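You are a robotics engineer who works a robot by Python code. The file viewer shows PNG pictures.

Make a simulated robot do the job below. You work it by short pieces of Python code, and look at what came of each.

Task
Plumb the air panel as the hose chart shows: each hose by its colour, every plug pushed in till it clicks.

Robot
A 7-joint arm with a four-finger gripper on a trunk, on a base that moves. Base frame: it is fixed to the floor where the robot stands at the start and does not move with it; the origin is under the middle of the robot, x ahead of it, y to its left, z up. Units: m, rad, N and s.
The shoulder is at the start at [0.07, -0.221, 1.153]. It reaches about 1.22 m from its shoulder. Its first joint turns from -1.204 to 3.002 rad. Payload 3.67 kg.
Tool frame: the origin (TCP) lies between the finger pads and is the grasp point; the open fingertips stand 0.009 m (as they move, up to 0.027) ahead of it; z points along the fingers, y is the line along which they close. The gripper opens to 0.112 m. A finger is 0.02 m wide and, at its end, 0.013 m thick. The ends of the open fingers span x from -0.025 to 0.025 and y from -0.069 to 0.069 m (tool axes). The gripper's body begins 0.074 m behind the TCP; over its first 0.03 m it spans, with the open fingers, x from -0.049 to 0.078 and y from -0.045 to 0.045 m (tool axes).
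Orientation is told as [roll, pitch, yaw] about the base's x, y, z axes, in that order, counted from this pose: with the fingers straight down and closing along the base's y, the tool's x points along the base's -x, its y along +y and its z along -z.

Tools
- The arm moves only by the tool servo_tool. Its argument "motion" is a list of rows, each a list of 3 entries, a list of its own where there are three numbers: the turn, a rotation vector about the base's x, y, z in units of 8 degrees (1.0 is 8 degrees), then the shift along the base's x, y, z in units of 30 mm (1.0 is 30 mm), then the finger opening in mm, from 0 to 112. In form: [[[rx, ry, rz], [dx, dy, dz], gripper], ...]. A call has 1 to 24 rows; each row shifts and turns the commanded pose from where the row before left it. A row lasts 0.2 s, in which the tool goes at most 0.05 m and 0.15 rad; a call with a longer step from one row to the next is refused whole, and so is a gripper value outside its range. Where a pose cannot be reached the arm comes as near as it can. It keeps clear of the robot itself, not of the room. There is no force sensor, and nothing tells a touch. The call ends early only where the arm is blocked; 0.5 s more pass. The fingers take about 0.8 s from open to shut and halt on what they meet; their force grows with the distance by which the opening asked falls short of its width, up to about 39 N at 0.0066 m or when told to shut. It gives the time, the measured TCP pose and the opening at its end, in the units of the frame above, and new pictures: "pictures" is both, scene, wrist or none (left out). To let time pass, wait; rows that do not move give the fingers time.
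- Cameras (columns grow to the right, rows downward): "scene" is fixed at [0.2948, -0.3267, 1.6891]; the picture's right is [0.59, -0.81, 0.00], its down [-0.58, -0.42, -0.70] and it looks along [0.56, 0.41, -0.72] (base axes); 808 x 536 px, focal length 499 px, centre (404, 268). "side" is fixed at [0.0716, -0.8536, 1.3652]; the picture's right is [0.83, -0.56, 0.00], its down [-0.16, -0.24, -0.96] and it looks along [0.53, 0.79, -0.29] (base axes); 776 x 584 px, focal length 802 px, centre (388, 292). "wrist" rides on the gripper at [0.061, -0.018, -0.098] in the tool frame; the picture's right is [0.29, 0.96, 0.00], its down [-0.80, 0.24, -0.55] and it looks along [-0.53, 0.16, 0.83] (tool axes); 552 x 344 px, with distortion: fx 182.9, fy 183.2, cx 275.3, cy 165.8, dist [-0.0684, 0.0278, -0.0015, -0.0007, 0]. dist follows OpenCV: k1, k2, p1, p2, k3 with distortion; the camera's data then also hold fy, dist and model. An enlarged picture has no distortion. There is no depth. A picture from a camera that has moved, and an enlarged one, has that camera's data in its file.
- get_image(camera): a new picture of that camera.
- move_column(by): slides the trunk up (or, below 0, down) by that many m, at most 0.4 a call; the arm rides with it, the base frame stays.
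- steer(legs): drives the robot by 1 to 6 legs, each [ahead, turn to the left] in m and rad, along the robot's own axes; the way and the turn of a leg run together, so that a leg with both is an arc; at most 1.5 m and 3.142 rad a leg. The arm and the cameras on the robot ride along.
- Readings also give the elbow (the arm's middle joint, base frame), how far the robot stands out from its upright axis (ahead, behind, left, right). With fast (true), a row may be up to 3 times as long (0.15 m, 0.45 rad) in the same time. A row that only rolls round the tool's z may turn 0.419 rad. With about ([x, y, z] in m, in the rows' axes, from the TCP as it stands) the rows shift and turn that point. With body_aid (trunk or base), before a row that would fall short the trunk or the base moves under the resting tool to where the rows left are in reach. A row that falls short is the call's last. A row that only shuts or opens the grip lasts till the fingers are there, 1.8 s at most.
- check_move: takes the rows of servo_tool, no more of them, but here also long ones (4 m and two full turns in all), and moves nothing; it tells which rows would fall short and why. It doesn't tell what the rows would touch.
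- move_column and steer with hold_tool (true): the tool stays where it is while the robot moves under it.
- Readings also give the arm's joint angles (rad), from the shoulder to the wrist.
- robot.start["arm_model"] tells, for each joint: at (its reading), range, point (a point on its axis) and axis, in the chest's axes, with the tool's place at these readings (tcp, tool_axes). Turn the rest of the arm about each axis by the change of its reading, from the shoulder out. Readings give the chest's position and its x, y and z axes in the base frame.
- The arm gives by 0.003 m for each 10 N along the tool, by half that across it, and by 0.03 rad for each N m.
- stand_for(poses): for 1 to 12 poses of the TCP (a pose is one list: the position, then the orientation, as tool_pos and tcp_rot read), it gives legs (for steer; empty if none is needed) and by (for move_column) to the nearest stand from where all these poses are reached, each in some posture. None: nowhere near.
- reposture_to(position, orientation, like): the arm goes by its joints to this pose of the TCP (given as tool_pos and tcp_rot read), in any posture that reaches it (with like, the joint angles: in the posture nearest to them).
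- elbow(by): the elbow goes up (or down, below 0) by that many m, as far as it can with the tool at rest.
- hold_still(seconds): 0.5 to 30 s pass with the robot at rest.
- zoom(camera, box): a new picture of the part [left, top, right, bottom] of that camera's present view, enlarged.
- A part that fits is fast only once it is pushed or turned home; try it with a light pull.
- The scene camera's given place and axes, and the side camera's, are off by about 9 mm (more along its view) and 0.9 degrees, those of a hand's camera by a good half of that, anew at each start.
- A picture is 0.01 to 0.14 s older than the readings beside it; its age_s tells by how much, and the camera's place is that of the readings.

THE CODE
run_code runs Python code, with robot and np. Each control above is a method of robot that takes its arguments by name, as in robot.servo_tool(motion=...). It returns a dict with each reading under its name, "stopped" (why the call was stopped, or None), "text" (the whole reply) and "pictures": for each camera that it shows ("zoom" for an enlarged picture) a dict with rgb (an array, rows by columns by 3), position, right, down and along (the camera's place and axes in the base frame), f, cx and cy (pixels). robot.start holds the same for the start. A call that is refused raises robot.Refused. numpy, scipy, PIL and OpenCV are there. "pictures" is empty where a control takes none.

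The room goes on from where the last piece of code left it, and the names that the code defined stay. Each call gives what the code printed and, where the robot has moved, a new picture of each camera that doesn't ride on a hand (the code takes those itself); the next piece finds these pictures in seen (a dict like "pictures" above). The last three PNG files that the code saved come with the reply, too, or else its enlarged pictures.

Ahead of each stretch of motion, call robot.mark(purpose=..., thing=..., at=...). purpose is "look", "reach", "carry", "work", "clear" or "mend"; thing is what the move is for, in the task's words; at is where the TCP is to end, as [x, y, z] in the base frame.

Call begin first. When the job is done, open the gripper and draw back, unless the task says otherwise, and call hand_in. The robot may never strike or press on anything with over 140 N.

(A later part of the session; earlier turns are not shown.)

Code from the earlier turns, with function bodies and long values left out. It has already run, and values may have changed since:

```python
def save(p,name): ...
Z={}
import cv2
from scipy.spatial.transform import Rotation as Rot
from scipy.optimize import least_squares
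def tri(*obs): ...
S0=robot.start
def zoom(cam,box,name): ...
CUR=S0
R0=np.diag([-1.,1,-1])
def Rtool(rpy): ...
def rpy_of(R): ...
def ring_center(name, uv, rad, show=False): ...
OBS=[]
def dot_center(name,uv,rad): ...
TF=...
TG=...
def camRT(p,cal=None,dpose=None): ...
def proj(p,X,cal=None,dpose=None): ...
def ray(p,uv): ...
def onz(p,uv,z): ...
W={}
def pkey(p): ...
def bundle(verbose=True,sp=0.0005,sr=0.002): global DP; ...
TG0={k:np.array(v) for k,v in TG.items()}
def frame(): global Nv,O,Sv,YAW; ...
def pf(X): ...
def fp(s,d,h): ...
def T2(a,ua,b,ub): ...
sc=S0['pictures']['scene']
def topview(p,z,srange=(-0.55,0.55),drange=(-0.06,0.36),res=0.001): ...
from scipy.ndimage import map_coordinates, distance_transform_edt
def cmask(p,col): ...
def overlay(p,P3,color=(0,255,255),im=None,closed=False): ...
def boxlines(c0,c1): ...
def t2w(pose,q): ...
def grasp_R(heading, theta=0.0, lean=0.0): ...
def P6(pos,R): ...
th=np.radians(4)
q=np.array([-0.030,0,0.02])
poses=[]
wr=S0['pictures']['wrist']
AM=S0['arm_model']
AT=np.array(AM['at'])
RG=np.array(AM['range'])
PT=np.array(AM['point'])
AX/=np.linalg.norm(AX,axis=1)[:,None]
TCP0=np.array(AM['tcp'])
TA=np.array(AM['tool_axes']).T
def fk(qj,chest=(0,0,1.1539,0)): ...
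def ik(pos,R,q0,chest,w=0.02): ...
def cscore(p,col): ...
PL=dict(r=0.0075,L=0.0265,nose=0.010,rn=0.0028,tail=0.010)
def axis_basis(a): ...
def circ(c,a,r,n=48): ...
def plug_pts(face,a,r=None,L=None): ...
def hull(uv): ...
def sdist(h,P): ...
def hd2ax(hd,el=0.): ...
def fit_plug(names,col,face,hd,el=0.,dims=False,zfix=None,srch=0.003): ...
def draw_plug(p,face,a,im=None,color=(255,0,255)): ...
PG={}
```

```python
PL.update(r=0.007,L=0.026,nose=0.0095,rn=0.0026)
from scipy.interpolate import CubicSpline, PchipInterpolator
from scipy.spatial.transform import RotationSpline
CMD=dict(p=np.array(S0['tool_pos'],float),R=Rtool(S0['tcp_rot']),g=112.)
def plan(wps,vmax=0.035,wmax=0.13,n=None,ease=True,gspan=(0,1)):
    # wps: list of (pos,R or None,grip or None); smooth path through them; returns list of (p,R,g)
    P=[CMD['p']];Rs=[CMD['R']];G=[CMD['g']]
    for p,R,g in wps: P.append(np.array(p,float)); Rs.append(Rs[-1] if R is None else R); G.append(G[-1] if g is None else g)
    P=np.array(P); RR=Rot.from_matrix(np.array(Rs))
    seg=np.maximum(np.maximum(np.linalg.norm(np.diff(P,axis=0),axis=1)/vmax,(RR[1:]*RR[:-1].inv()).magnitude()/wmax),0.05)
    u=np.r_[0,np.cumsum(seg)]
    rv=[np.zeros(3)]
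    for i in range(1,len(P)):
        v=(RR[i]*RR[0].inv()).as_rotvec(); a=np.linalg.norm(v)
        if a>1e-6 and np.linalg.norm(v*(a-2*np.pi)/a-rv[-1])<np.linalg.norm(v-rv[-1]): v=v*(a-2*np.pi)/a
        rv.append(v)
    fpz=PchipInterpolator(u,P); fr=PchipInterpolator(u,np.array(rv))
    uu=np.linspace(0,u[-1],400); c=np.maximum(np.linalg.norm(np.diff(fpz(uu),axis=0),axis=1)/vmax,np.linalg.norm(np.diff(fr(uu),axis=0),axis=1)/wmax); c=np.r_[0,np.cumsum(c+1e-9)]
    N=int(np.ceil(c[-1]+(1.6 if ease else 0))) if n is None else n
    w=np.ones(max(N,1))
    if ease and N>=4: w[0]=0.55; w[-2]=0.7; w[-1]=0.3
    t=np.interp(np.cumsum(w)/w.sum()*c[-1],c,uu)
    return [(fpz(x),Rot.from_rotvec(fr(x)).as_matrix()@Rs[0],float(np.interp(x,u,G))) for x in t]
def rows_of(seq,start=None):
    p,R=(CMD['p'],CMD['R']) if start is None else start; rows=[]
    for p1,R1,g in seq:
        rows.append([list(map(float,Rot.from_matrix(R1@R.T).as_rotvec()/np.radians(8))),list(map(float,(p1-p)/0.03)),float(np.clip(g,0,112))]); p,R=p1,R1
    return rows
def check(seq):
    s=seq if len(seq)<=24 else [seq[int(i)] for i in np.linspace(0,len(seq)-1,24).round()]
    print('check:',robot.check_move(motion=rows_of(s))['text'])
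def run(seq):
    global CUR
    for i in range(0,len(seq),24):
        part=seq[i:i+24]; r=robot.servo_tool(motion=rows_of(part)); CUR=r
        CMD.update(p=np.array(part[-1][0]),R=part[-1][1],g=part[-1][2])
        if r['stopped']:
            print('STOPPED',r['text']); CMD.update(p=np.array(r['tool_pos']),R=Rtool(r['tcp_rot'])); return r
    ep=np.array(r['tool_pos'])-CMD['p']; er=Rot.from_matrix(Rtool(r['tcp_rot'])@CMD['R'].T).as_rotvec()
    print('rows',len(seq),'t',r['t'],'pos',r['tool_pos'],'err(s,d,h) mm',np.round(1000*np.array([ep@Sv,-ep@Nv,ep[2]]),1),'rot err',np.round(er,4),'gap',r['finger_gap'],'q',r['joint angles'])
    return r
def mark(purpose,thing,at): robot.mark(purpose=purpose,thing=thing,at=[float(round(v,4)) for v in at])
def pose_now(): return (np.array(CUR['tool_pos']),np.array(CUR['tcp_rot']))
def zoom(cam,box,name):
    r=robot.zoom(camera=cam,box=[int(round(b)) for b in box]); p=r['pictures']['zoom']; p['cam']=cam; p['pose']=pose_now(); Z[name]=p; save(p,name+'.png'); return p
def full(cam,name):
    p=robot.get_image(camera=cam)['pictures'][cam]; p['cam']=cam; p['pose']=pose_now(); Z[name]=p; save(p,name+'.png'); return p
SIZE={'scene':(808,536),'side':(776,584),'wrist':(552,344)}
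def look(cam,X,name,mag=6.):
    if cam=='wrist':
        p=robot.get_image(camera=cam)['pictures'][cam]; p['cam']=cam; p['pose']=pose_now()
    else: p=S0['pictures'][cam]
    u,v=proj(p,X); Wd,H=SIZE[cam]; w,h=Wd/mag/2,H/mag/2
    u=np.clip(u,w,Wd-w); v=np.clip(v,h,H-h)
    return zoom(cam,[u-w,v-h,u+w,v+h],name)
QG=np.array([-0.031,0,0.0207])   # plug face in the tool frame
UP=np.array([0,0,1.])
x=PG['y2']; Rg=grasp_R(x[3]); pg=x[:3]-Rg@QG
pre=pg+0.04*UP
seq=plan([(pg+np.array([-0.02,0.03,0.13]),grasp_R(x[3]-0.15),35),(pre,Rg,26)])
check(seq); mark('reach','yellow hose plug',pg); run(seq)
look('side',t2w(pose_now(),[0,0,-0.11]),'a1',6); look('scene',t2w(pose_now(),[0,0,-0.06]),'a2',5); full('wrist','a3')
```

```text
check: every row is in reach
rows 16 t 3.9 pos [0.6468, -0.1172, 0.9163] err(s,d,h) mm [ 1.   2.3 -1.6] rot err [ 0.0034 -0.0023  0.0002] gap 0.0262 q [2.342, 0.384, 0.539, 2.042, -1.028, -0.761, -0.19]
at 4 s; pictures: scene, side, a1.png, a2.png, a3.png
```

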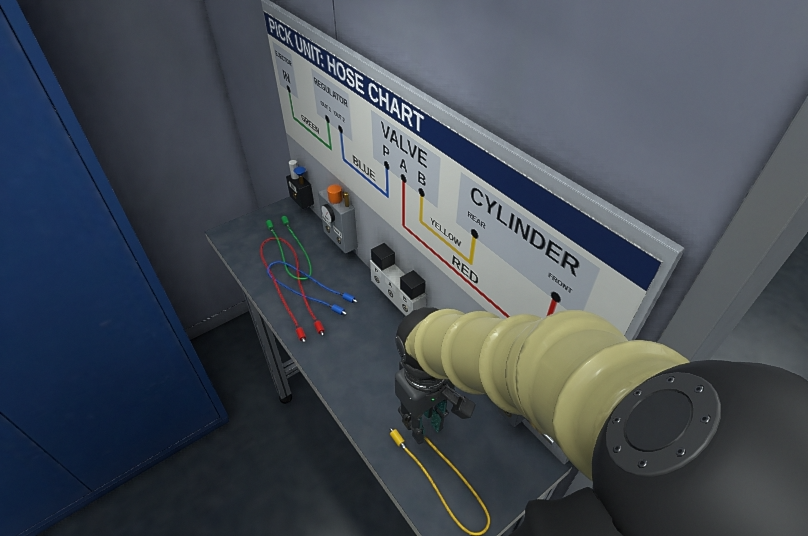

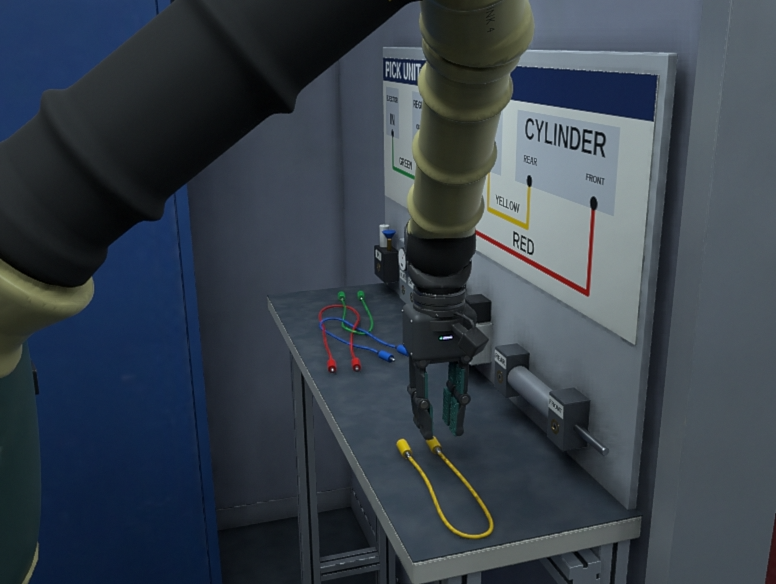

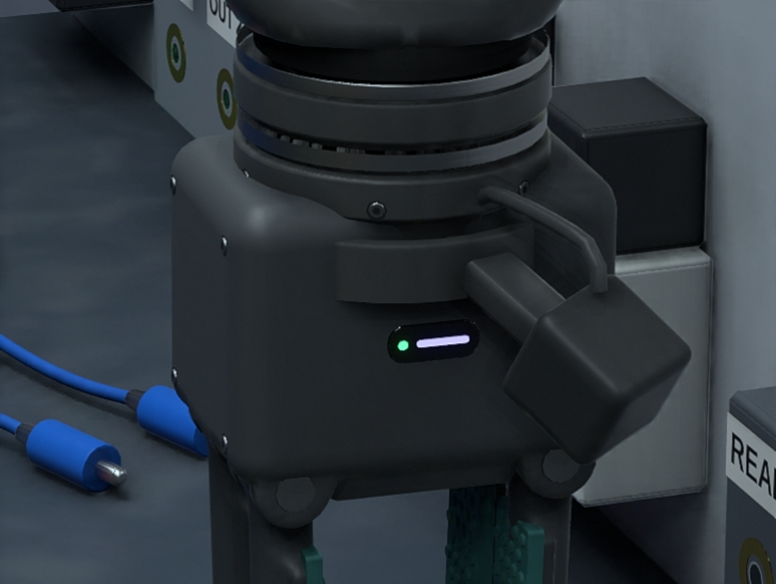

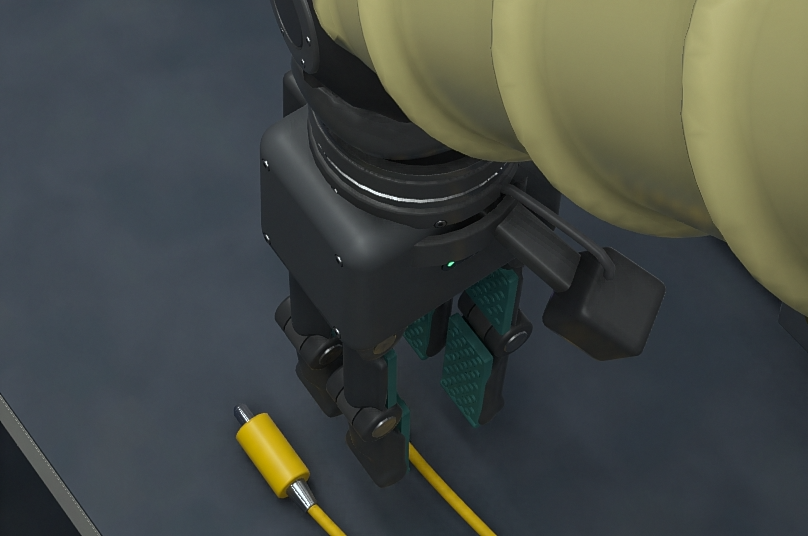

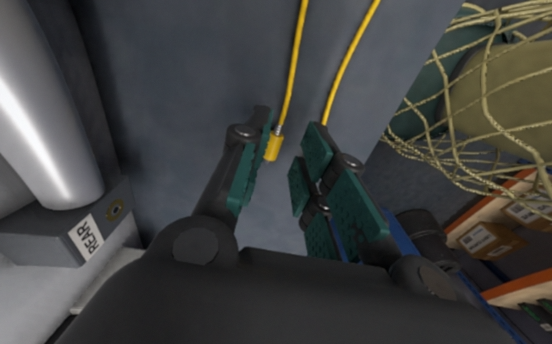

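```python
look('side',t2w(pose_now(),[0,0,0.02]),'a4',6)
look('wrist',PG['y2'][:3],'a5',4)
look('wrist',W['REAR'],'a6',5)
for n in ['a4','a5']:
    p=Z[n]; im=draw_plug(p,PG['y2'][:3],hd2ax(*PG['y2'][3:5]))
    for sx in [1,-1]:
        for sy in [1,-1]:
            overlay(p,t2w(p['pose'],[[sx*.005,sy*.0131,-0.015],[sx*.005,sy*.0131,0.027],[sx*.025,sy*.0131,0.027],[sx*.025,sy*.0131,-0.015]]),(255,255,255),im)
    save(im,n+'o.png')
p=Z['a6']; save(overlay(p,circ(W['REAR'],Nv,0.008),closed=True),'a6o.png'); print(proj(p,W['REAR']))
for n in ['a1','a2']:
    for k in ['S1p','S2p','S3p','S4p']:
        g,sx,sy=TF[k]; print(n,k,proj(Z[n],t2w(Z[n]['pose'],TG[g]*[sx,sy,1])))
```

```text
[271.6599 173.2987]
a1 S1p [220.8623 251.9972]
a1 S2p [169.5406 190.9546]
a1 S3p [220.7331 449.8351]
a1 S4p [170.1887 382.7773]
a2 S1p [336.7638 264.0118]
a2 S2p [263.6013 168.6085]
a2 S3p [334.7031 335.9847]
a2 S4p [264.6046 242.4511]
at 4 s; pictures: a4o.png, a5o.png, a6o.png
```

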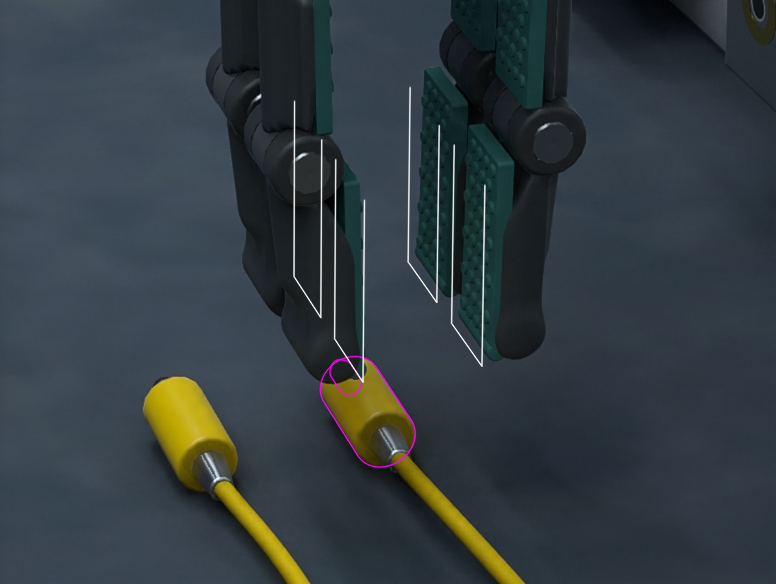

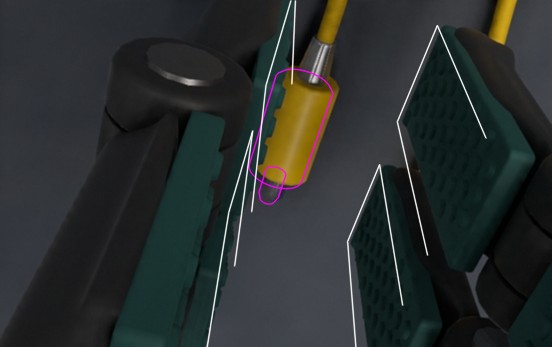

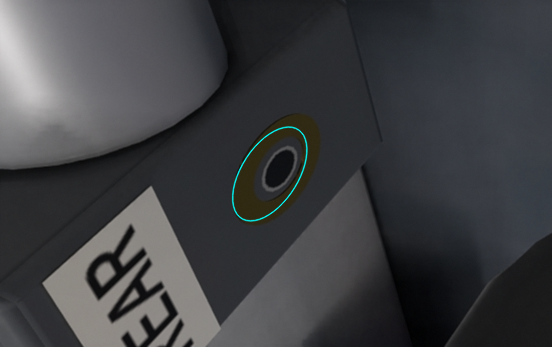

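```python
def addtf(name,group,sx,sy,init):
    TF[name]=(group,sx,sy)
    if group not in TG: TG[group]=np.array(init,float); TG0[group]=np.array(init,float)
addtf('LED','LED',1,1,[0.028,0.008,-0.108]); addtf('K26p','K26',1,1,[0.026,0.025,-0.022]); addtf('K26m','K26',1,-1,[0.026,0.025,-0.022])
for n,k,uv,s in [('a1','S1p',(224,246),1.5),('a1','S2p',(173,184),1.5),('a1','S3p',(224,444),1.5),('a1','S4p',(175,378),2),('a1','LED',(403.5,345.5),0.7),('g1','LED',(256,189.5),0.8),
  ('a2','S1p',(339,260),1.2),('a2','S2p',(266,164),1.2),('a2','S4p',(268,238),1.2),
  ('a4','K26p',(311,172),1),('a4','K26m',(553,143),1),('a2','K26p',(385,427),1),('a2','K26m',(516,340),1),('a5','K26m',(186,64),1.5),
  ('a6','REAR',(279.5,169.5),1),('a5','y2tail',(323,41),2),('a4','y2tail',(400,455),2),('a4','y1tail',(222,487),2)]:
    OBS.append((n,k,uv,s))
bundle(); frame()
x,n,e=fit_plug(['x4','x5','a5'],'yellow',PG['y2'][:3],PG['y2'][3]); print(x,pf(x[:3]),n,e)
x,n,e=fit_plug(['x4','x5'],'yellow',PG['y2'][:3],PG['y2'][3]); print(x,pf(x[:3]),n,e)
print(CUR['text'])
```

```text
cost 16.02791398080158 154
scene [ 0.004   0.0021 -0.0012  0.0069  0.0069  0.005 ]
side [ 0.0021 -0.0028  0.0056 -0.0066  0.0018  0.0126]
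wrist [-0.0039 -0.0013  0.001  -0.      0.003  -0.0015]
A [0.8437 0.0988 0.9094] [0.0009 0.0009 0.0012]
B [0.8288 0.0507 0.9094] [0.0008 0.0009 0.0012]
FRONT [ 0.7431 -0.2269  0.9095] [0.0007 0.0008 0.0012]
IN [0.9678 0.5011 0.9095] [0.0019 0.0018 0.0012]
OUT1 [0.919  0.3431 0.9094] [0.0014 0.0013 0.0012]
OUT2 [0.9042 0.2952 0.9094] [0.0013 0.0012 0.0012]
P [0.8584 0.1467 0.9094] [0.001  0.0009 0.0012]
REAR [ 0.7905 -0.0736  0.9094] [0.0007 0.0008 0.0012]
b1tail [0.8135 0.2184 0.8565] [0.0013 0.0014 0.0013]
b2tail [0.7737 0.2156 0.8568] [0.0012 0.0013 0.0013]
g1tail [0.8757 0.4996 0.8568] [0.0019 0.002  0.0013]
g2tail [0.9111 0.4801 0.8566] [0.002  0.002  0.0014]
y1tail [ 0.6088 -0.108   0.8563] [0.0007 0.0008 0.0012]
y2tail [ 0.6466 -0.1213  0.857 ] [0.0006 0.0008 0.0012]
Stop [ 0.019   0.0407 -0.129 ]
Sbot [ 0.019   0.0407 -0.0869]
Ka [ 0.0263  0.0686 -0.0397]
Kb [-0.0038  0.0684 -0.0399]
Ta [0.0249 0.0567 0.0088]
Tb [0.0053 0.0563 0.0091]
LED [ 0.0286  0.0066 -0.1079]
K26 [ 0.0266  0.0263 -0.0222]
[ 0.4914  0.2223  1.2009  0.     -0.001   0.    ] [-0.0002  0.0001 -0.0002  0.0005 -0.0004 -0.0009]
[ 0.6468 -0.1172  0.9163 -0.001  -0.004   1.226 ] [ 0.0002 -0.      0.0002  0.0004  0.0016 -0.0001]
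[ 0.6587 -0.0878  0.8562  1.2217 -0.0001  0.0069  0.026 ] [ 0.2329  0.1217 -0.0532] {'x4': 82, 'x5': 82, 'a5': 64} 0.07912733650859387
[ 0.6587 -0.0877  0.8561  1.2242  0.003   0.0069  0.026 ] [ 0.2328  0.1216 -0.0533] {'x4': 82, 'x5': 82} 0.07291614117312499
t: 3.9
tool_pos: [0.6468, -0.1172, 0.9163]
tcp_rot: [-0.001, -0.004, 1.226]
finger_gap: 0.0262
joint angles: [2.342, 0.384, 0.539, 2.042, -1.028, -0.761, -0.19]
elbow: [0.4424, -0.4011, 1.4714]
joints allow a turn about the tool's z of: [3.665, -2.967]
trunk travel left (down, up): [-0.601, 0.239]
robot x, y, heading: [-0.0024, 0.0021, 0.002]
stands out: [0.712, 0.28, 0.3, 0.488]
chest position: [-0.0004, -0.0007, 1.1543]
chest axes: [[1.0, 0.0, -0.0001], [0.0, 1.0, -0.0001], [0.0001, 0.0001, 1.0]]
at 4 s; pictures: none, as the robot has not moved
```

```python
def rebase():
    # take the measured pose as the start of the next relative rows
    CMD['p']=np.array(CUR['tool_pos'],float); CMD['R']=Rtool(CUR['tcp_rot'])
PG['y2']=x; ZP=0.8561
Rg=grasp_R(x[3]); pg=np.r_[x[:2],ZP]-Rg@QG
rebase()
run(plan([(pg+0.02*UP,Rg,None),(pg,Rg,None)],vmax=0.015))
def show_grip(cam,name,mag,face=None,a=None):
    p=look(cam,t2w(pose_now(),[-0.02,0,0.02]),name,mag)
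    if face is not None: save(draw_plug(p,face,a),name+'o.png')
look('side',t2w(pose_now(),[0,0,0.02]),'a7',8); look('wrist',t2w(pose_now(),[-0.02,0,0.02]),'a8',4)
```

```text
rows 5 t 5.3 pos [0.6494, -0.1162, 0.8776] err(s,d,h) mm [-1.  -0.9  0.8] rot err [-0.0021  0.0061  0.0008] gap 0.0262 q [2.285, 0.353, 0.517, 2.025, -1.063, -0.712, -0.168]
at 5 s; pictures: scene, side, a7.png, a8.png
```

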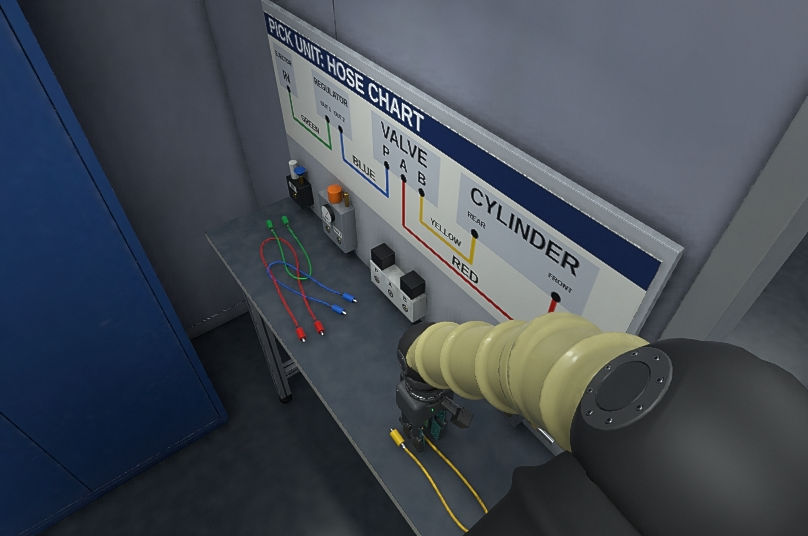

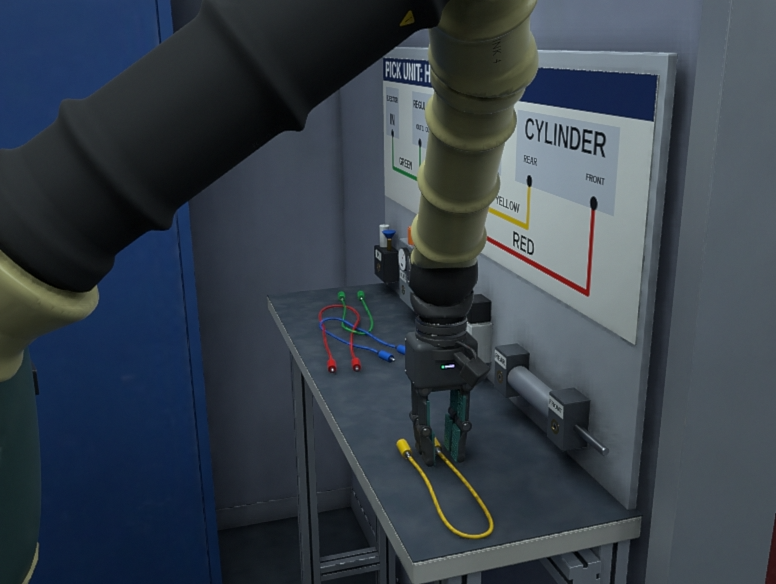

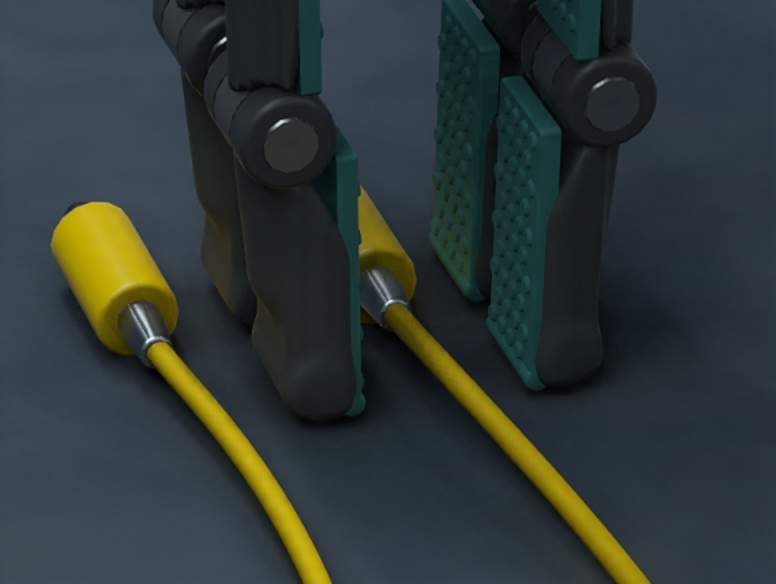

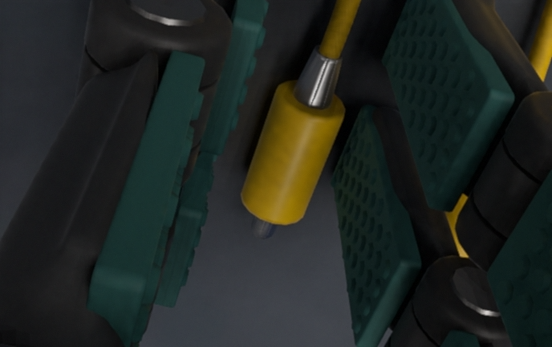

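```python
def grip(g): return run([(CMD['p'],CMD['R'],g)])
grip(6.)
look('side',t2w(pose_now(),[0,0,0.02]),'a9',8); look('wrist',t2w(pose_now(),[-0.02,0,0.02]),'a10',4)
def w2t(pose,X): return (np.asarray(X)-pose[0])@Rtool(pose[1])
x,n,e=fit_plug(['a8'],'yellow',PG['y2'][:3],PG['y2'][3],zfix=ZP); print(x,w2t(Z['a8']['pose'],x[:3]),n,e)
x,n,e=fit_plug(['a10'],'yellow',PG['y2'][:3],PG['y2'][3],zfix=ZP); print(x,w2t(pose_now(),x[:3]),n,e)
save(draw_plug(Z['a10'],x[:3],hd2ax(*x[3:5])),'a10o.png')
```

```text
rows 1 t 5.8 pos [0.6496, -0.1164, 0.8773] err(s,d,h) mm [-0.9 -1.2  0.5] rot err [-0.0021  0.0061  0.0008] gap 0.0138 q [2.285, 0.353, 0.517, 2.023, -1.063, -0.712, -0.168]
[ 0.6571 -0.0887  0.8561  1.2227  0.0001  0.007   0.026 ] [-0.0286  0.002   0.0214] {'a8': 80} 0.07586798156063213
[ 0.6595 -0.0895  0.8561  1.2143  0.0001  0.007   0.026 ] [-0.0287 -0.0003  0.0211] {'a10': 32} 0.042674266629172945
at 6 s; pictures: scene, side, a9.png, a10.png, a10o.png
```

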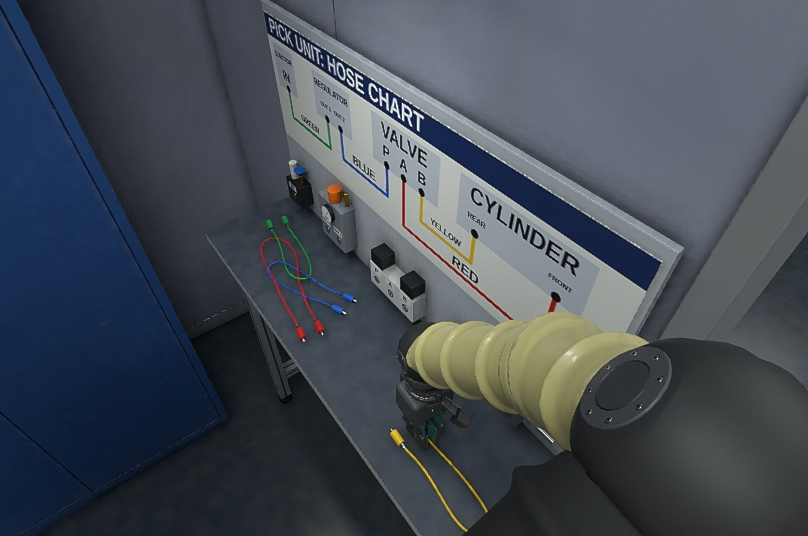

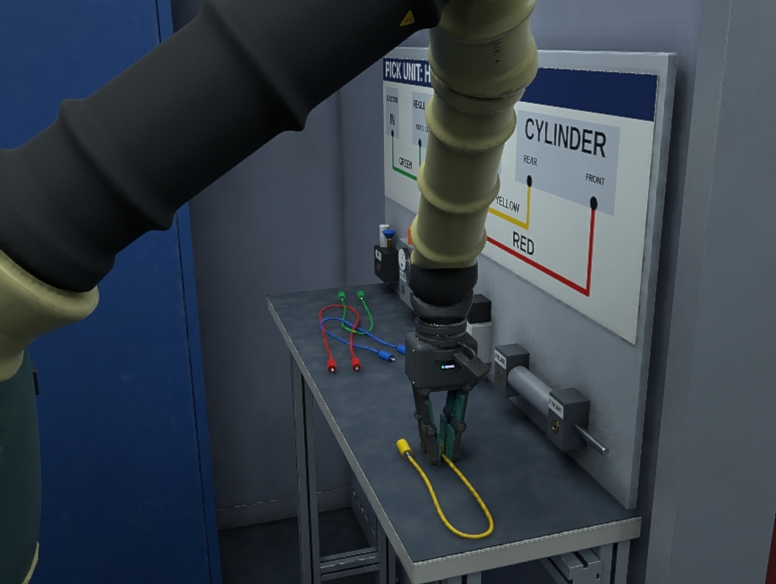

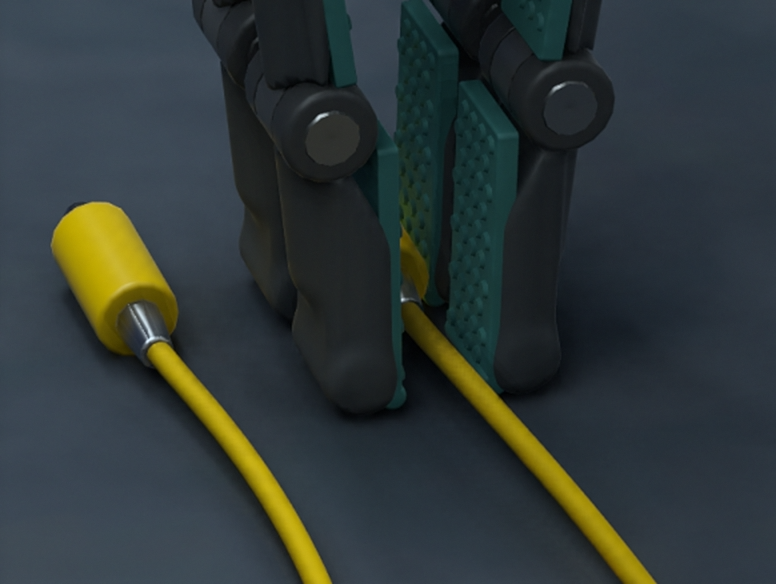

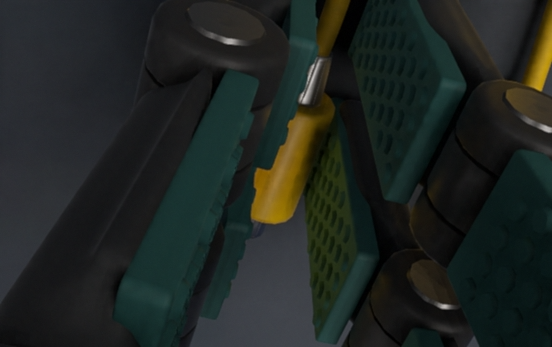

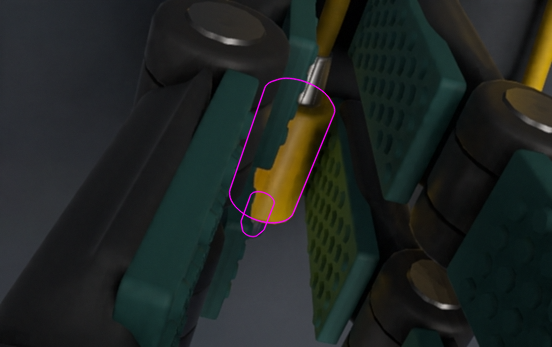

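```python
qh=np.array([-0.029,0,0.0211])
def at_port(k,d,R,q,ds=0,dh=0): return W[k]-d*Nv+ds*Sv+dh*UP-R@q
Ri=grasp_R(YAW); rebase()
seq=plan([(CMD['p']+0.03*UP,grasp_R(PG['y2'][3]-0.1),None),(at_port('REAR',0.04,Ri,qh,dh=0.002),grasp_R(YAW+0.06),None),(at_port('REAR',0.014,Ri,qh),Ri,None)],vmax=0.025)
check(seq); mark('carry','yellow hose plug to cylinder REAR',at_port('REAR',0,Ri,qh)); run(seq)
look('side',W['REAR']-0.015*Nv+0.015*UP,'a11',8); look('wrist',W['REAR']-0.012*Nv,'a12',5); look('side',t2w(pose_now(),[0,0,-0.1]),'a13',6)
print(pf(t2w(pose_now(),qh))-pf(W['REAR']))
```

```text
check: every row is in reach
rows 15 t 9.3 pos [0.7495, -0.0614, 0.9305] err(s,d,h) mm [ 0.4 -0.2 -0. ] rot err [-0.0016  0.0015 -0.0004] gap 0.0138 q [2.34, 0.082, 0.4, 1.745, -0.525, -0.726, 0.942]
[ 0.0004  0.0138 -0.0001]
at 9 s; pictures: scene, side, a11.png, a12.png, a13.png
```

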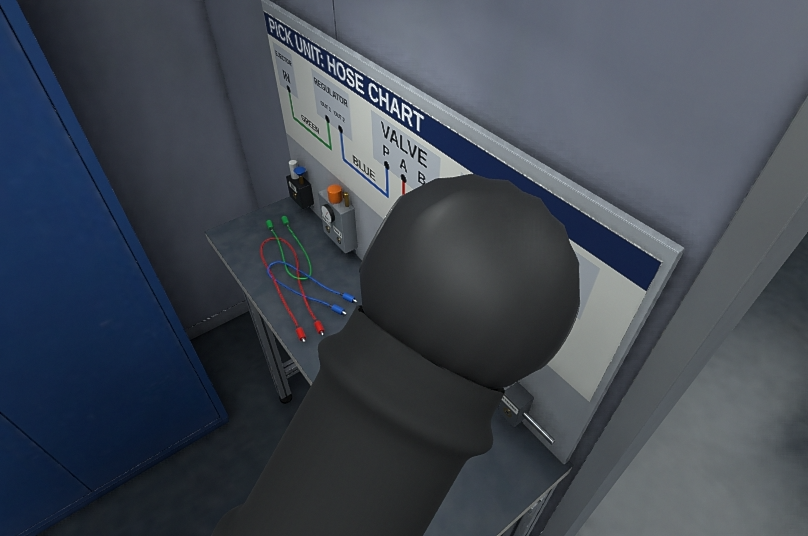

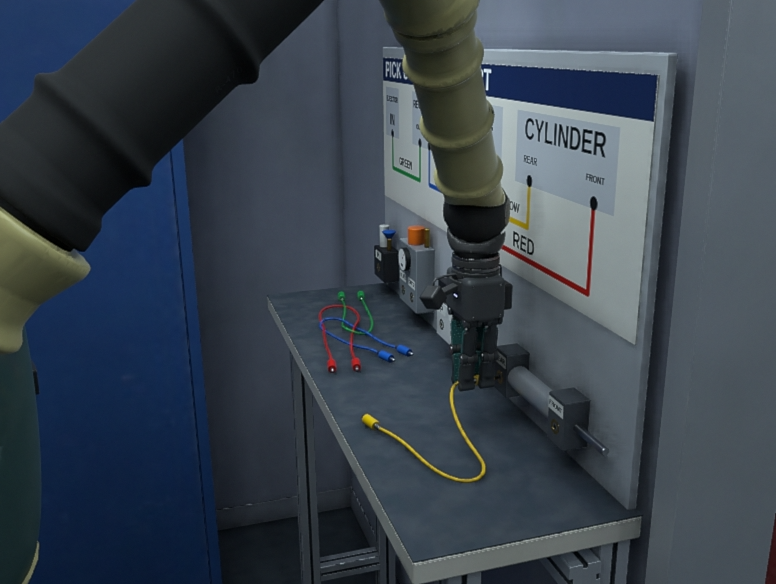

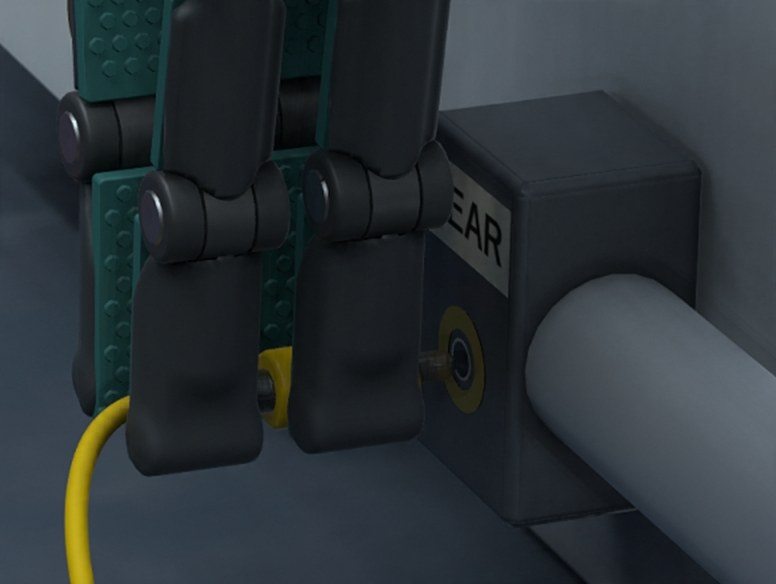

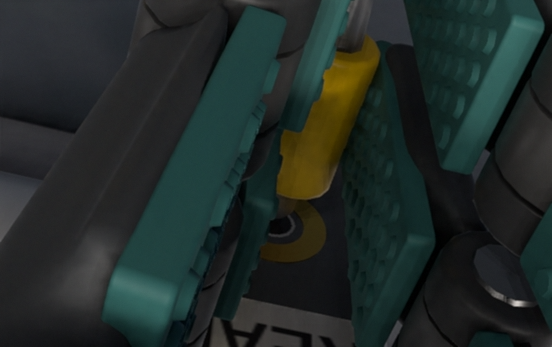

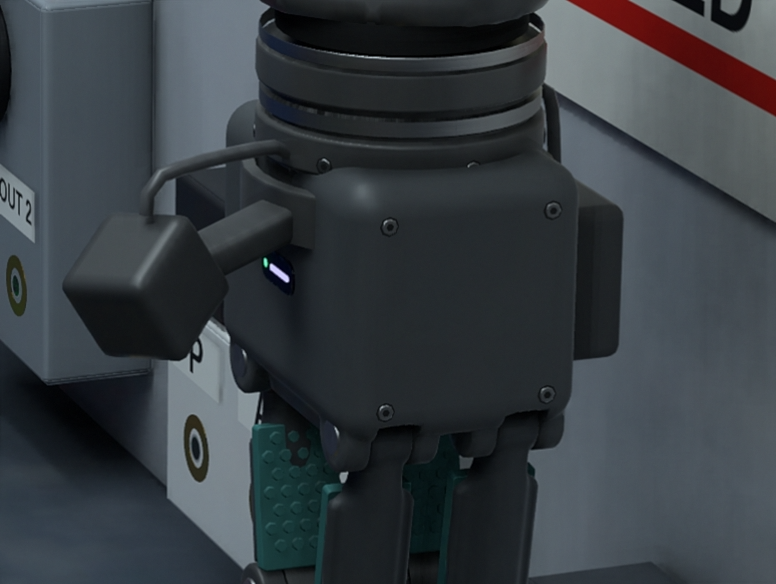

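```python
addtf('K14p','K14',1,1,[0.0266,0.020,-0.0227]); addtf('K14m','K14',1,-1,[0.0266,0.020,-0.0227])
for n,k,uv,s in [('a13','S1',(390,226.5),0.8),('a13','S2',(553,210),0.8),('a13','S3',(386,412.5),0.8),('a13','S4',(547.5,394.5),0.8),('a13','LED',(265.5,262.5),1),
  ('a11','K14p',(69,137),1.5),('a11','K14m',(151,219),1.5),('a11','REAR',(462,359),1.2),('a12','REAR',(276,222),3)]:
    OBS.append((n,k,uv,s))
bundle(False); frame(); print({k:W[k] for k in ['REAR','B']})
def bright(p,g=0.6): return (255*(p['rgb']/255.)**g).astype(np.uint8)
def align_view(n,k,q,scale=2,half=110):
    p=Z[n]; f=t2w(p['pose'],q); a=-Rtool(p['pose'][1])[:,0]
    c=proj(p,W[k]-0.006*Nv); x0=int(np.clip(c[0]-half*1.3,0,p['rgb'].shape[1]-2.6*half)); y0=int(np.clip(c[1]-half,0,p['rgb'].shape[0]-2*half))
    sub=cv2.resize(bright(p)[y0:y0+2*half,x0:x0+int(2.6*half)],None,fx=scale,fy=scale,interpolation=cv2.INTER_CUBIC)
    pp=dict(p); pp.update(rgb=sub,f=p['f']*scale,cx=(p['cx']-x0)*scale,cy=(p['cy']-y0)*scale)
    im=draw_plug(pp,f,a); overlay(pp,circ(W[k],Nv,0.009),im=im,closed=True); overlay(pp,circ(W[k],Nv,0.0035),im=im,closed=True)
    return np.hstack([sub,im])
save(np.vstack([align_view('a11','REAR',qh),align_view('a12','REAR',qh)]),'al.png')
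print(pf(t2w(pose_now(),qh))-pf(W['REAR']))
```

```text
{'REAR': array([ 0.7906, -0.0721,  0.909 ]), 'B': array([0.8286, 0.0521, 0.9091])}
[0.002  0.0135 0.0004]
at 9 s; pictures: al.png
```

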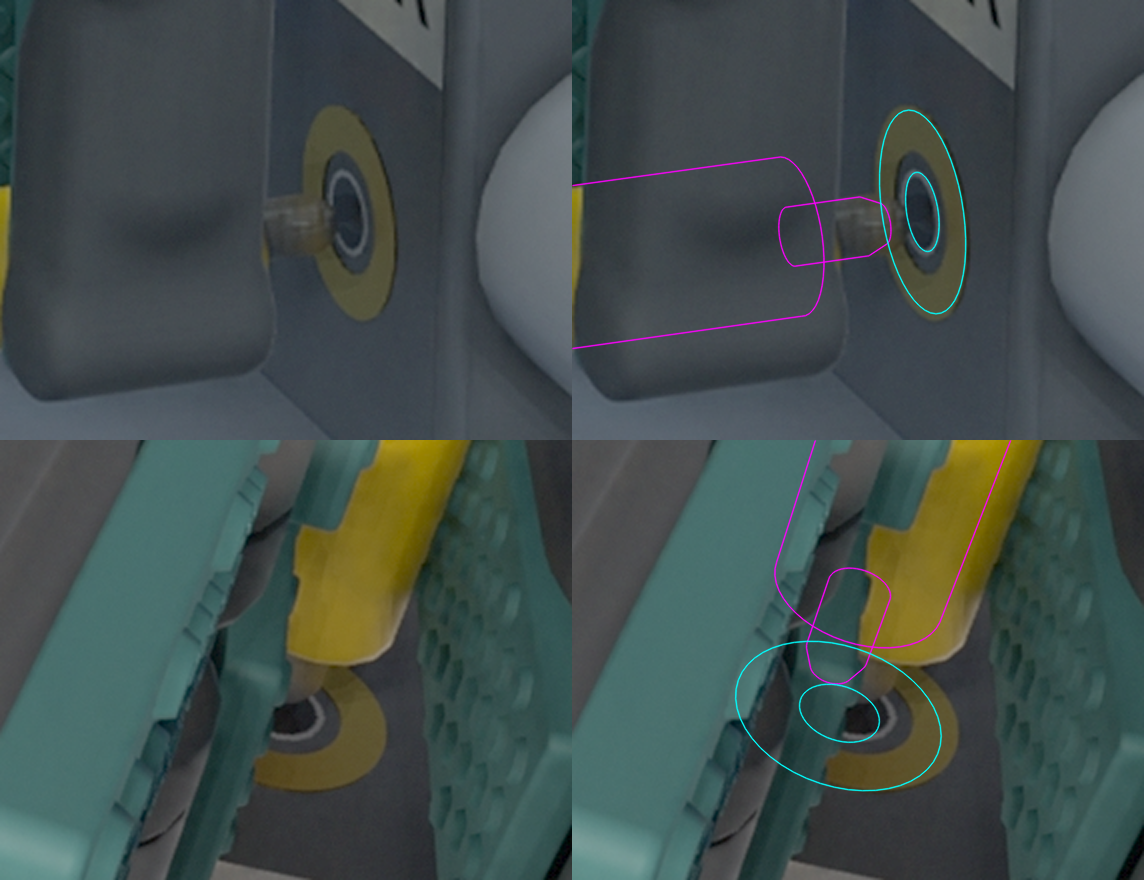

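```python
look('wrist',t2w(pose_now(),[0.0266,-0.02,-0.0227]),'k1',4); look('wrist',t2w(pose_now(),[0.015,0.02,-0.0227]),'k2',4); full('wrist','k3')
for n in ['k1','k2']: save(cv2.resize(bright(Z[n]),None,fx=2,fy=2,interpolation=cv2.INTER_CUBIC),n+'b.png')
save(cv2.resize(bright(Z['k3']),None,fx=2,fy=2,interpolation=cv2.INTER_CUBIC),'k3b.png')
bundle()
```

```text
cost 21.429633443600054 172
scene [0.0048 0.0023 0.0003 0.0073 0.0049 0.0044]
side [ 0.0034 -0.0029  0.0072 -0.0067  0.0001  0.0129]
wrist [-0.0042 -0.001   0.0012  0.0003  0.005  -0.0026]
A [0.8434 0.1002 0.909 ] [0.0008 0.0008 0.0011]
B [0.8286 0.0521 0.9091] [0.0007 0.0008 0.0011]
FRONT [ 0.7434 -0.2255  0.9091] [0.0006 0.0007 0.0011]
IN [0.9671 0.5028 0.9091] [0.0018 0.0017 0.0011]
OUT1 [0.9184 0.3446 0.9091] [0.0013 0.0012 0.0011]
OUT2 [0.9037 0.2967 0.9091] [0.0012 0.0011 0.0011]
P [0.8581 0.1482 0.9091] [0.0009 0.0008 0.0011]
REAR [ 0.7906 -0.0721  0.909 ] [0.0006 0.0007 0.0011]
b1tail [0.8131 0.2198 0.8562] [0.0012 0.0013 0.0012]
b2tail [0.7733 0.2169 0.8565] [0.0011 0.0012 0.0012]
g1tail [0.875  0.5012 0.8565] [0.0018 0.0019 0.0013]
g2tail [0.9104 0.4817 0.8563] [0.0019 0.0019 0.0013]
y1tail [ 0.609  -0.1068  0.856 ] [0.0006 0.0007 0.0011]
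y2tail [ 0.6468 -0.12    0.8567] [0.0006 0.0007 0.0011]
Stop [ 0.019   0.0407 -0.1289]
Sbot [ 0.019   0.0407 -0.0869]
Ka [ 0.0263  0.0687 -0.0397]
Kb [-0.0038  0.0684 -0.0399]
Ta [0.0249 0.0567 0.0088]
Tb [0.0053 0.0564 0.0091]
LED [ 0.0285  0.0067 -0.1078]
K26 [ 0.026   0.0263 -0.022 ]
K14 [ 0.0263  0.0194 -0.0227]
[ 0.4914  0.2223  1.2009  0.     -0.001   0.    ] [-0.0004  0.0001 -0.0003  0.0009  0.0001 -0.0006]
[ 0.6468 -0.1172  0.9163 -0.001  -0.004   1.226 ] [ 0.0002  0.0006  0.0002 -0.0001  0.002   0.0004]
[ 0.7495 -0.0614  0.9305 -0.002   0.001  -0.3   ] [ 0.0001 -0.0008  0.0001  0.0001  0.0004 -0.0007]
at 9 s; pictures: k1b.png, k2b.png, k3b.png
```

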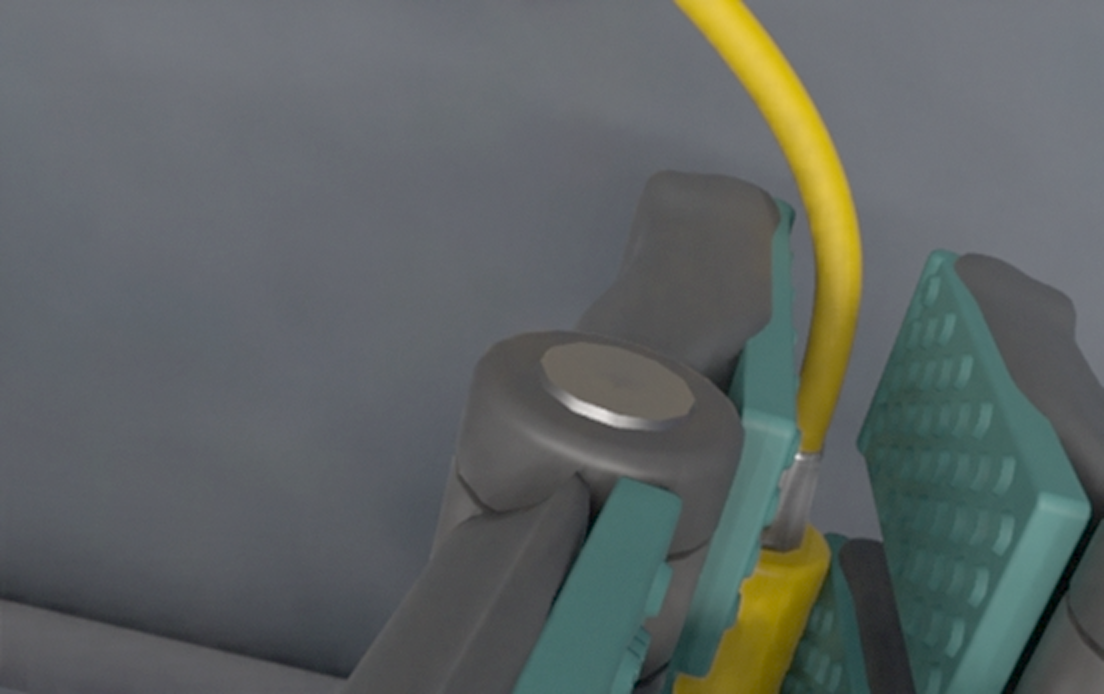

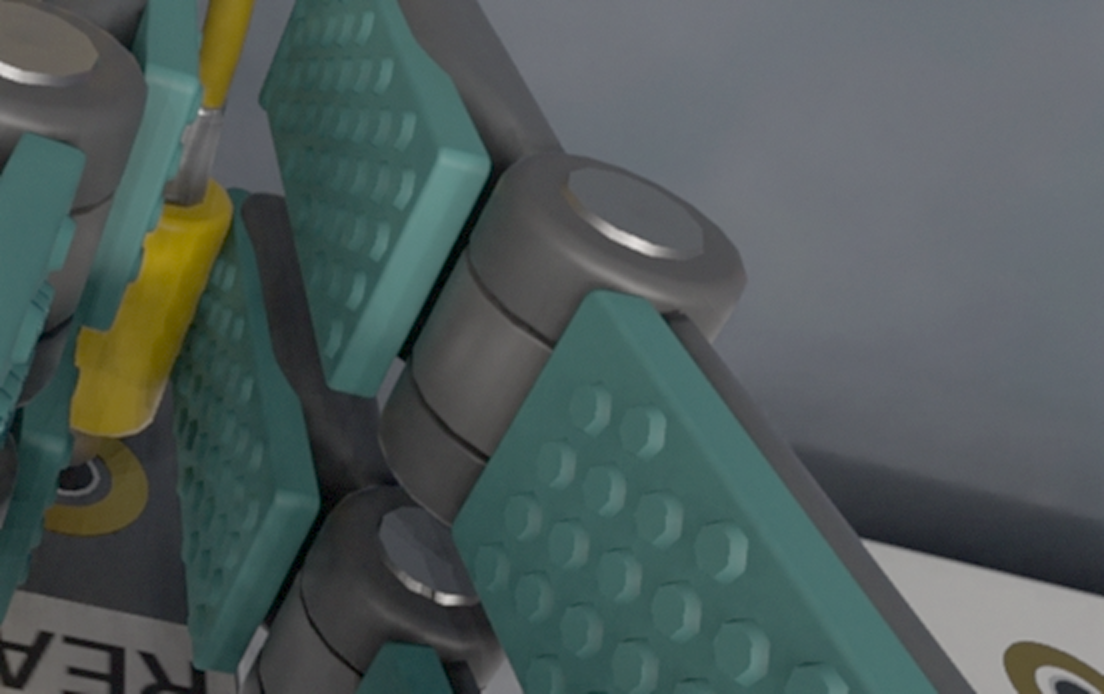

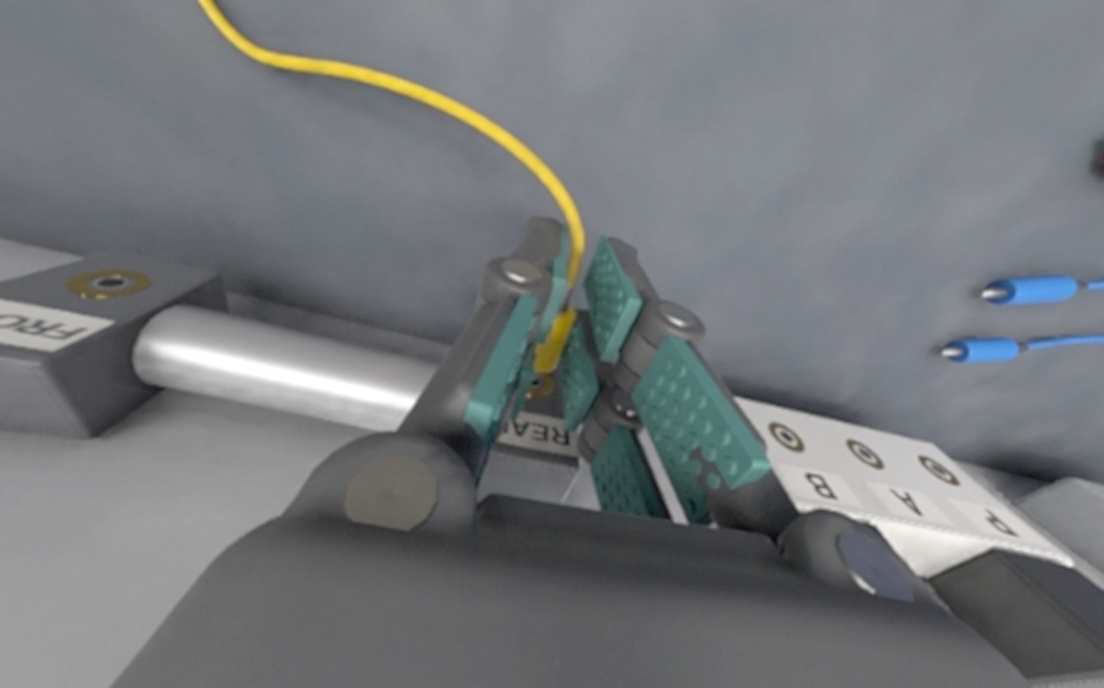

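```python
def ring_fit(name,k,r0=0.0093):
    # rectify the port's face, then fit the brass ring's outer edge with a circle
    p=Z[name]; res=0.0001; g=np.arange(-0.016,0.016,res); A,B=np.meshgrid(g,g)
    X=W[k]+A[...,None]*Sv-B[...,None]*UP; uv=(proj(p,X)-.5).astype(np.float32)
    sub=cv2.remap(cv2.GaussianBlur(p['rgb'].astype(np.float32),(0,0),0.7),uv[...,0],uv[...,1],cv2.INTER_LINEAR)
    s=((sub[...,0]+sub[...,1])/2-sub[...,2]); s=s/(np.median(sub.mean(2))+5); lum=sub.mean(2)/np.median(sub.mean(2))
    sc_=s if np.median(sub.mean(2))<110 else 1-sub[...,2]/np.median(sub[...,2])
    c=np.array([0.,0.]); t=np.linspace(0,2*np.pi,120,endpoint=False); D=np.stack([np.cos(t),np.sin(t)],1)
    for it in range(4):
        w=[0.003,0.002,0.0012,0.0012][it]; rr=np.arange(r0-w,r0+w,0.00003); Q=(c+rr[None,:,None]*D[:,None]+0.016)/res
        V=map_coordinates(sc_,[Q[...,1],Q[...,0]],order=1,mode='nearest'); V=cv2.GaussianBlur(V,(0,0),sigmaX=5,sigmaY=0.01); G=-np.gradient(V,axis=1); j=G.argmax(1)
        amp=V[:,:].max(1)-V[:,-1]; ok=(amp>0.5*np.percentile(amp,80))&(j>1)&(j<len(rr)-2)
        P=(c+rr[j][:,None]*D)[ok]
        f=least_squares(lambda y:np.r_[(np.linalg.norm(P-y[:2],axis=1)-y[2])/0.00015,(y[2]-r0)/0.0001],np.r_[c,r0],loss='cauchy',x_scale=1e-3); c=f.x[:2]
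    return proj(p,W[k]+c[0]*Sv-c[1]*UP),c,f.x[2],int(ok.sum())
look('wrist',W['FRONT'],'k4',4); look('wrist',W['A'],'k5',4)
for n,k in [('k4','FRONT'),('k5','A'),('k5','B'),('k5','P'),('a6','REAR'),('a12','REAR'),('s2','A'),('s3','FRONT')]:
    uv,c,r,m=ring_fit(n,k); print(n,k,uv,c*1000,r,m)
```

```text
k4 FRONT [204.5438 175.1913] [-2.3736  0.2101] 0.009440290565481629 120
k5 A [282.7295 169.348 ] [-1.0528  1.1721] 0.009587420213662125 120
k5 B [122.4186 133.0551] [-1.0751  0.9853] 0.009525906963578268 120
k5 P [429.703  202.6601] [-1.1292  1.2856] 0.009607782847790538 120
a6 REAR [279.1714 168.6856] [ 0.9622 -0.2156] 0.009567954535791786 120
a12 REAR [272.2333 221.2795] [-0.9167  0.8413] 0.009614479892803571 50
s2 A [286.6463 376.0065] [-0.0924  0.0705] 0.009601101476312537 120
s3 FRONT [409.3902 411.7166] [-0.084   0.0813] 0.009500583201580998 120
at 9 s; pictures: k4.png, k5.png
```

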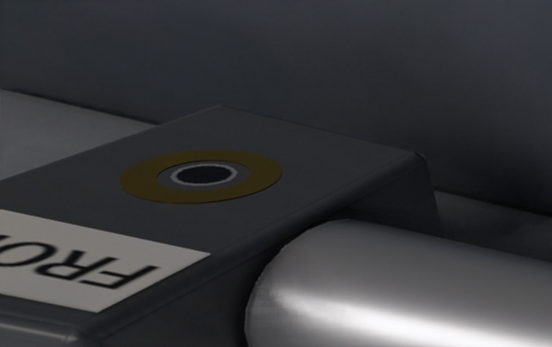

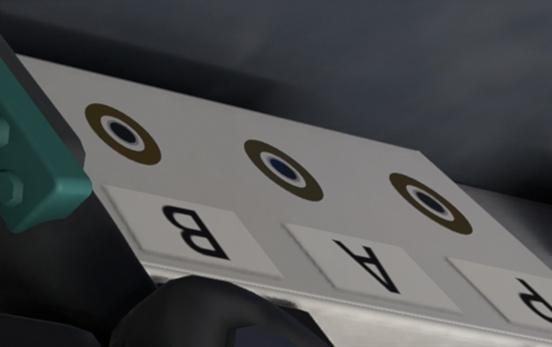

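```python
OBS=[o for o in OBS if not (o[0] in('a12','a6') and o[1]=='REAR')]
for n,k in [('k4','FRONT'),('k5','A'),('k5','B'),('k5','P'),('a6','REAR'),('a12','REAR')]:
    OBS.append((n,k,tuple(ring_fit(n,k,0.0096)[0]),0.6))
OBS+= [('k1','K14m',(309,190),1.2),('k2','K14p',(317.5,104),1.2)]
bundle(sp=0.0008,sr=0.0025); frame()
def true_pose(p):
    d=DP.get(pkey(p),np.zeros(6)); return p['pose'][0]+d[:3],Rot.from_rotvec(d[3:]).as_matrix()@Rtool(p['pose'][1])
def wrist_ray_tool(p,uv):
    o,d=ray(p,uv); R=Rtool(p['pose'][1]); return (o-p['pose'][0])@R,d@R
o,d=wrist_ray_tool(Z['k1'],(405,227.5)); print('tail',o+d*(0.0211-o[2])/d[2])
pt,Rt=true_pose(Z['a12']); print('port in tool frame',(W['REAR']-pt)@Rt)
zp=Z['a12']['pose'][0][2]-0.0211
x,n,e=fit_plug(['a12'],'yellow',t2w(Z['a12']['pose'],qh),YAW,zfix=zp); print(w2t(Z['a12']['pose'],x[:3]),x[3]-YAW,n,e)
```

```text
cost 62.53424987650403 184
scene [ 0.0033  0.0026 -0.0007  0.0075  0.0073  0.0044]
side [ 0.0017 -0.0027  0.0065 -0.0064  0.002   0.0115]
wrist [-0.0063 -0.0018  0.0004 -0.0022  0.0079 -0.0026]
A [0.8436 0.0989 0.9095] [0.0009 0.0009 0.0012]
B [0.8287 0.0508 0.9096] [0.0008 0.0008 0.0012]
FRONT [ 0.7439 -0.2259  0.9093] [0.0008 0.0009 0.0012]
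IN [0.9678 0.5014 0.9096] [0.0018 0.0018 0.0012]
OUT1 [0.9189 0.3433 0.9095] [0.0014 0.0013 0.0012]
OUT2 [0.9042 0.2954 0.9095] [0.0013 0.0012 0.0012]
P [0.8582 0.1469 0.9096] [0.001  0.0009 0.0012]
REAR [ 0.7901 -0.0738  0.9098] [0.0007 0.0007 0.0012]
b1tail [0.8135 0.2186 0.8566] [0.0013 0.0013 0.0013]
b2tail [0.7737 0.2157 0.8569] [0.0012 0.0013 0.0013]
g1tail [0.8759 0.5002 0.8567] [0.0019 0.002  0.0013]
g2tail [0.9113 0.4807 0.8565] [0.0019 0.002  0.0013]
y1tail [ 0.6089 -0.1077  0.8563] [0.0007 0.0008 0.0012]
y2tail [ 0.647  -0.1209  0.857 ] [0.0007 0.0008 0.0012]
Stop [ 0.019   0.0409 -0.1289]
Sbot [ 0.019   0.0409 -0.0868]
Ka [ 0.0262  0.0689 -0.0396]
Kb [-0.0039  0.0686 -0.0399]
Ta [0.0248 0.0566 0.0088]
Tb [0.0052 0.0563 0.0091]
LED [ 0.0284  0.0068 -0.1078]
K26 [ 0.0268  0.0266 -0.0225]
K14 [ 0.0261  0.0188 -0.0229]
[ 0.4914  0.2223  1.2009  0.     -0.001   0.    ] [-0.0005  0.0004 -0.0006 -0.0011  0.0003 -0.0023]
[ 0.6468 -0.1172  0.9163 -0.001  -0.004   1.226 ] [-0.0001  0.0005  0.0001  0.0009  0.0062  0.0043]
[ 0.7495 -0.0614  0.9305 -0.002   0.001  -0.3   ] [ 0.0005 -0.001   0.0005  0.0007 -0.0017 -0.0009]
big ('c3', 'FRONT', (455.47283311772316, 401.8635187580854), 0.7) [-0.5997 -2.6695]
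big ('a4', 'K26p', (311, 172), 1) [-2.4269  0.0674]
big ('a5', 'K26m', (186, 64), 1.5) [9.984  0.7614]
big ('a5', 'y2tail', (323, 41), 2) [2.278  0.8305]
big ('a11', 'K14m', (151, 219), 1.5) [-0.2536 -3.028 ]
big ('k1', 'K14m', (309, 190), 1.2) [-2.6134 -0.7864]
big ('k2', 'K14p', (317.5, 104), 1.2) [-2.2094 -0.7218]
tail [0.0042 0.0024 0.0211]
port in tool frame [-0.0417  0.0011  0.0212]
[-0.03    0.0008  0.0211] 0.008995102249330034 {'a12': 42} 0.03915505386687474
at 9 s; pictures: none, as the robot has not moved
```

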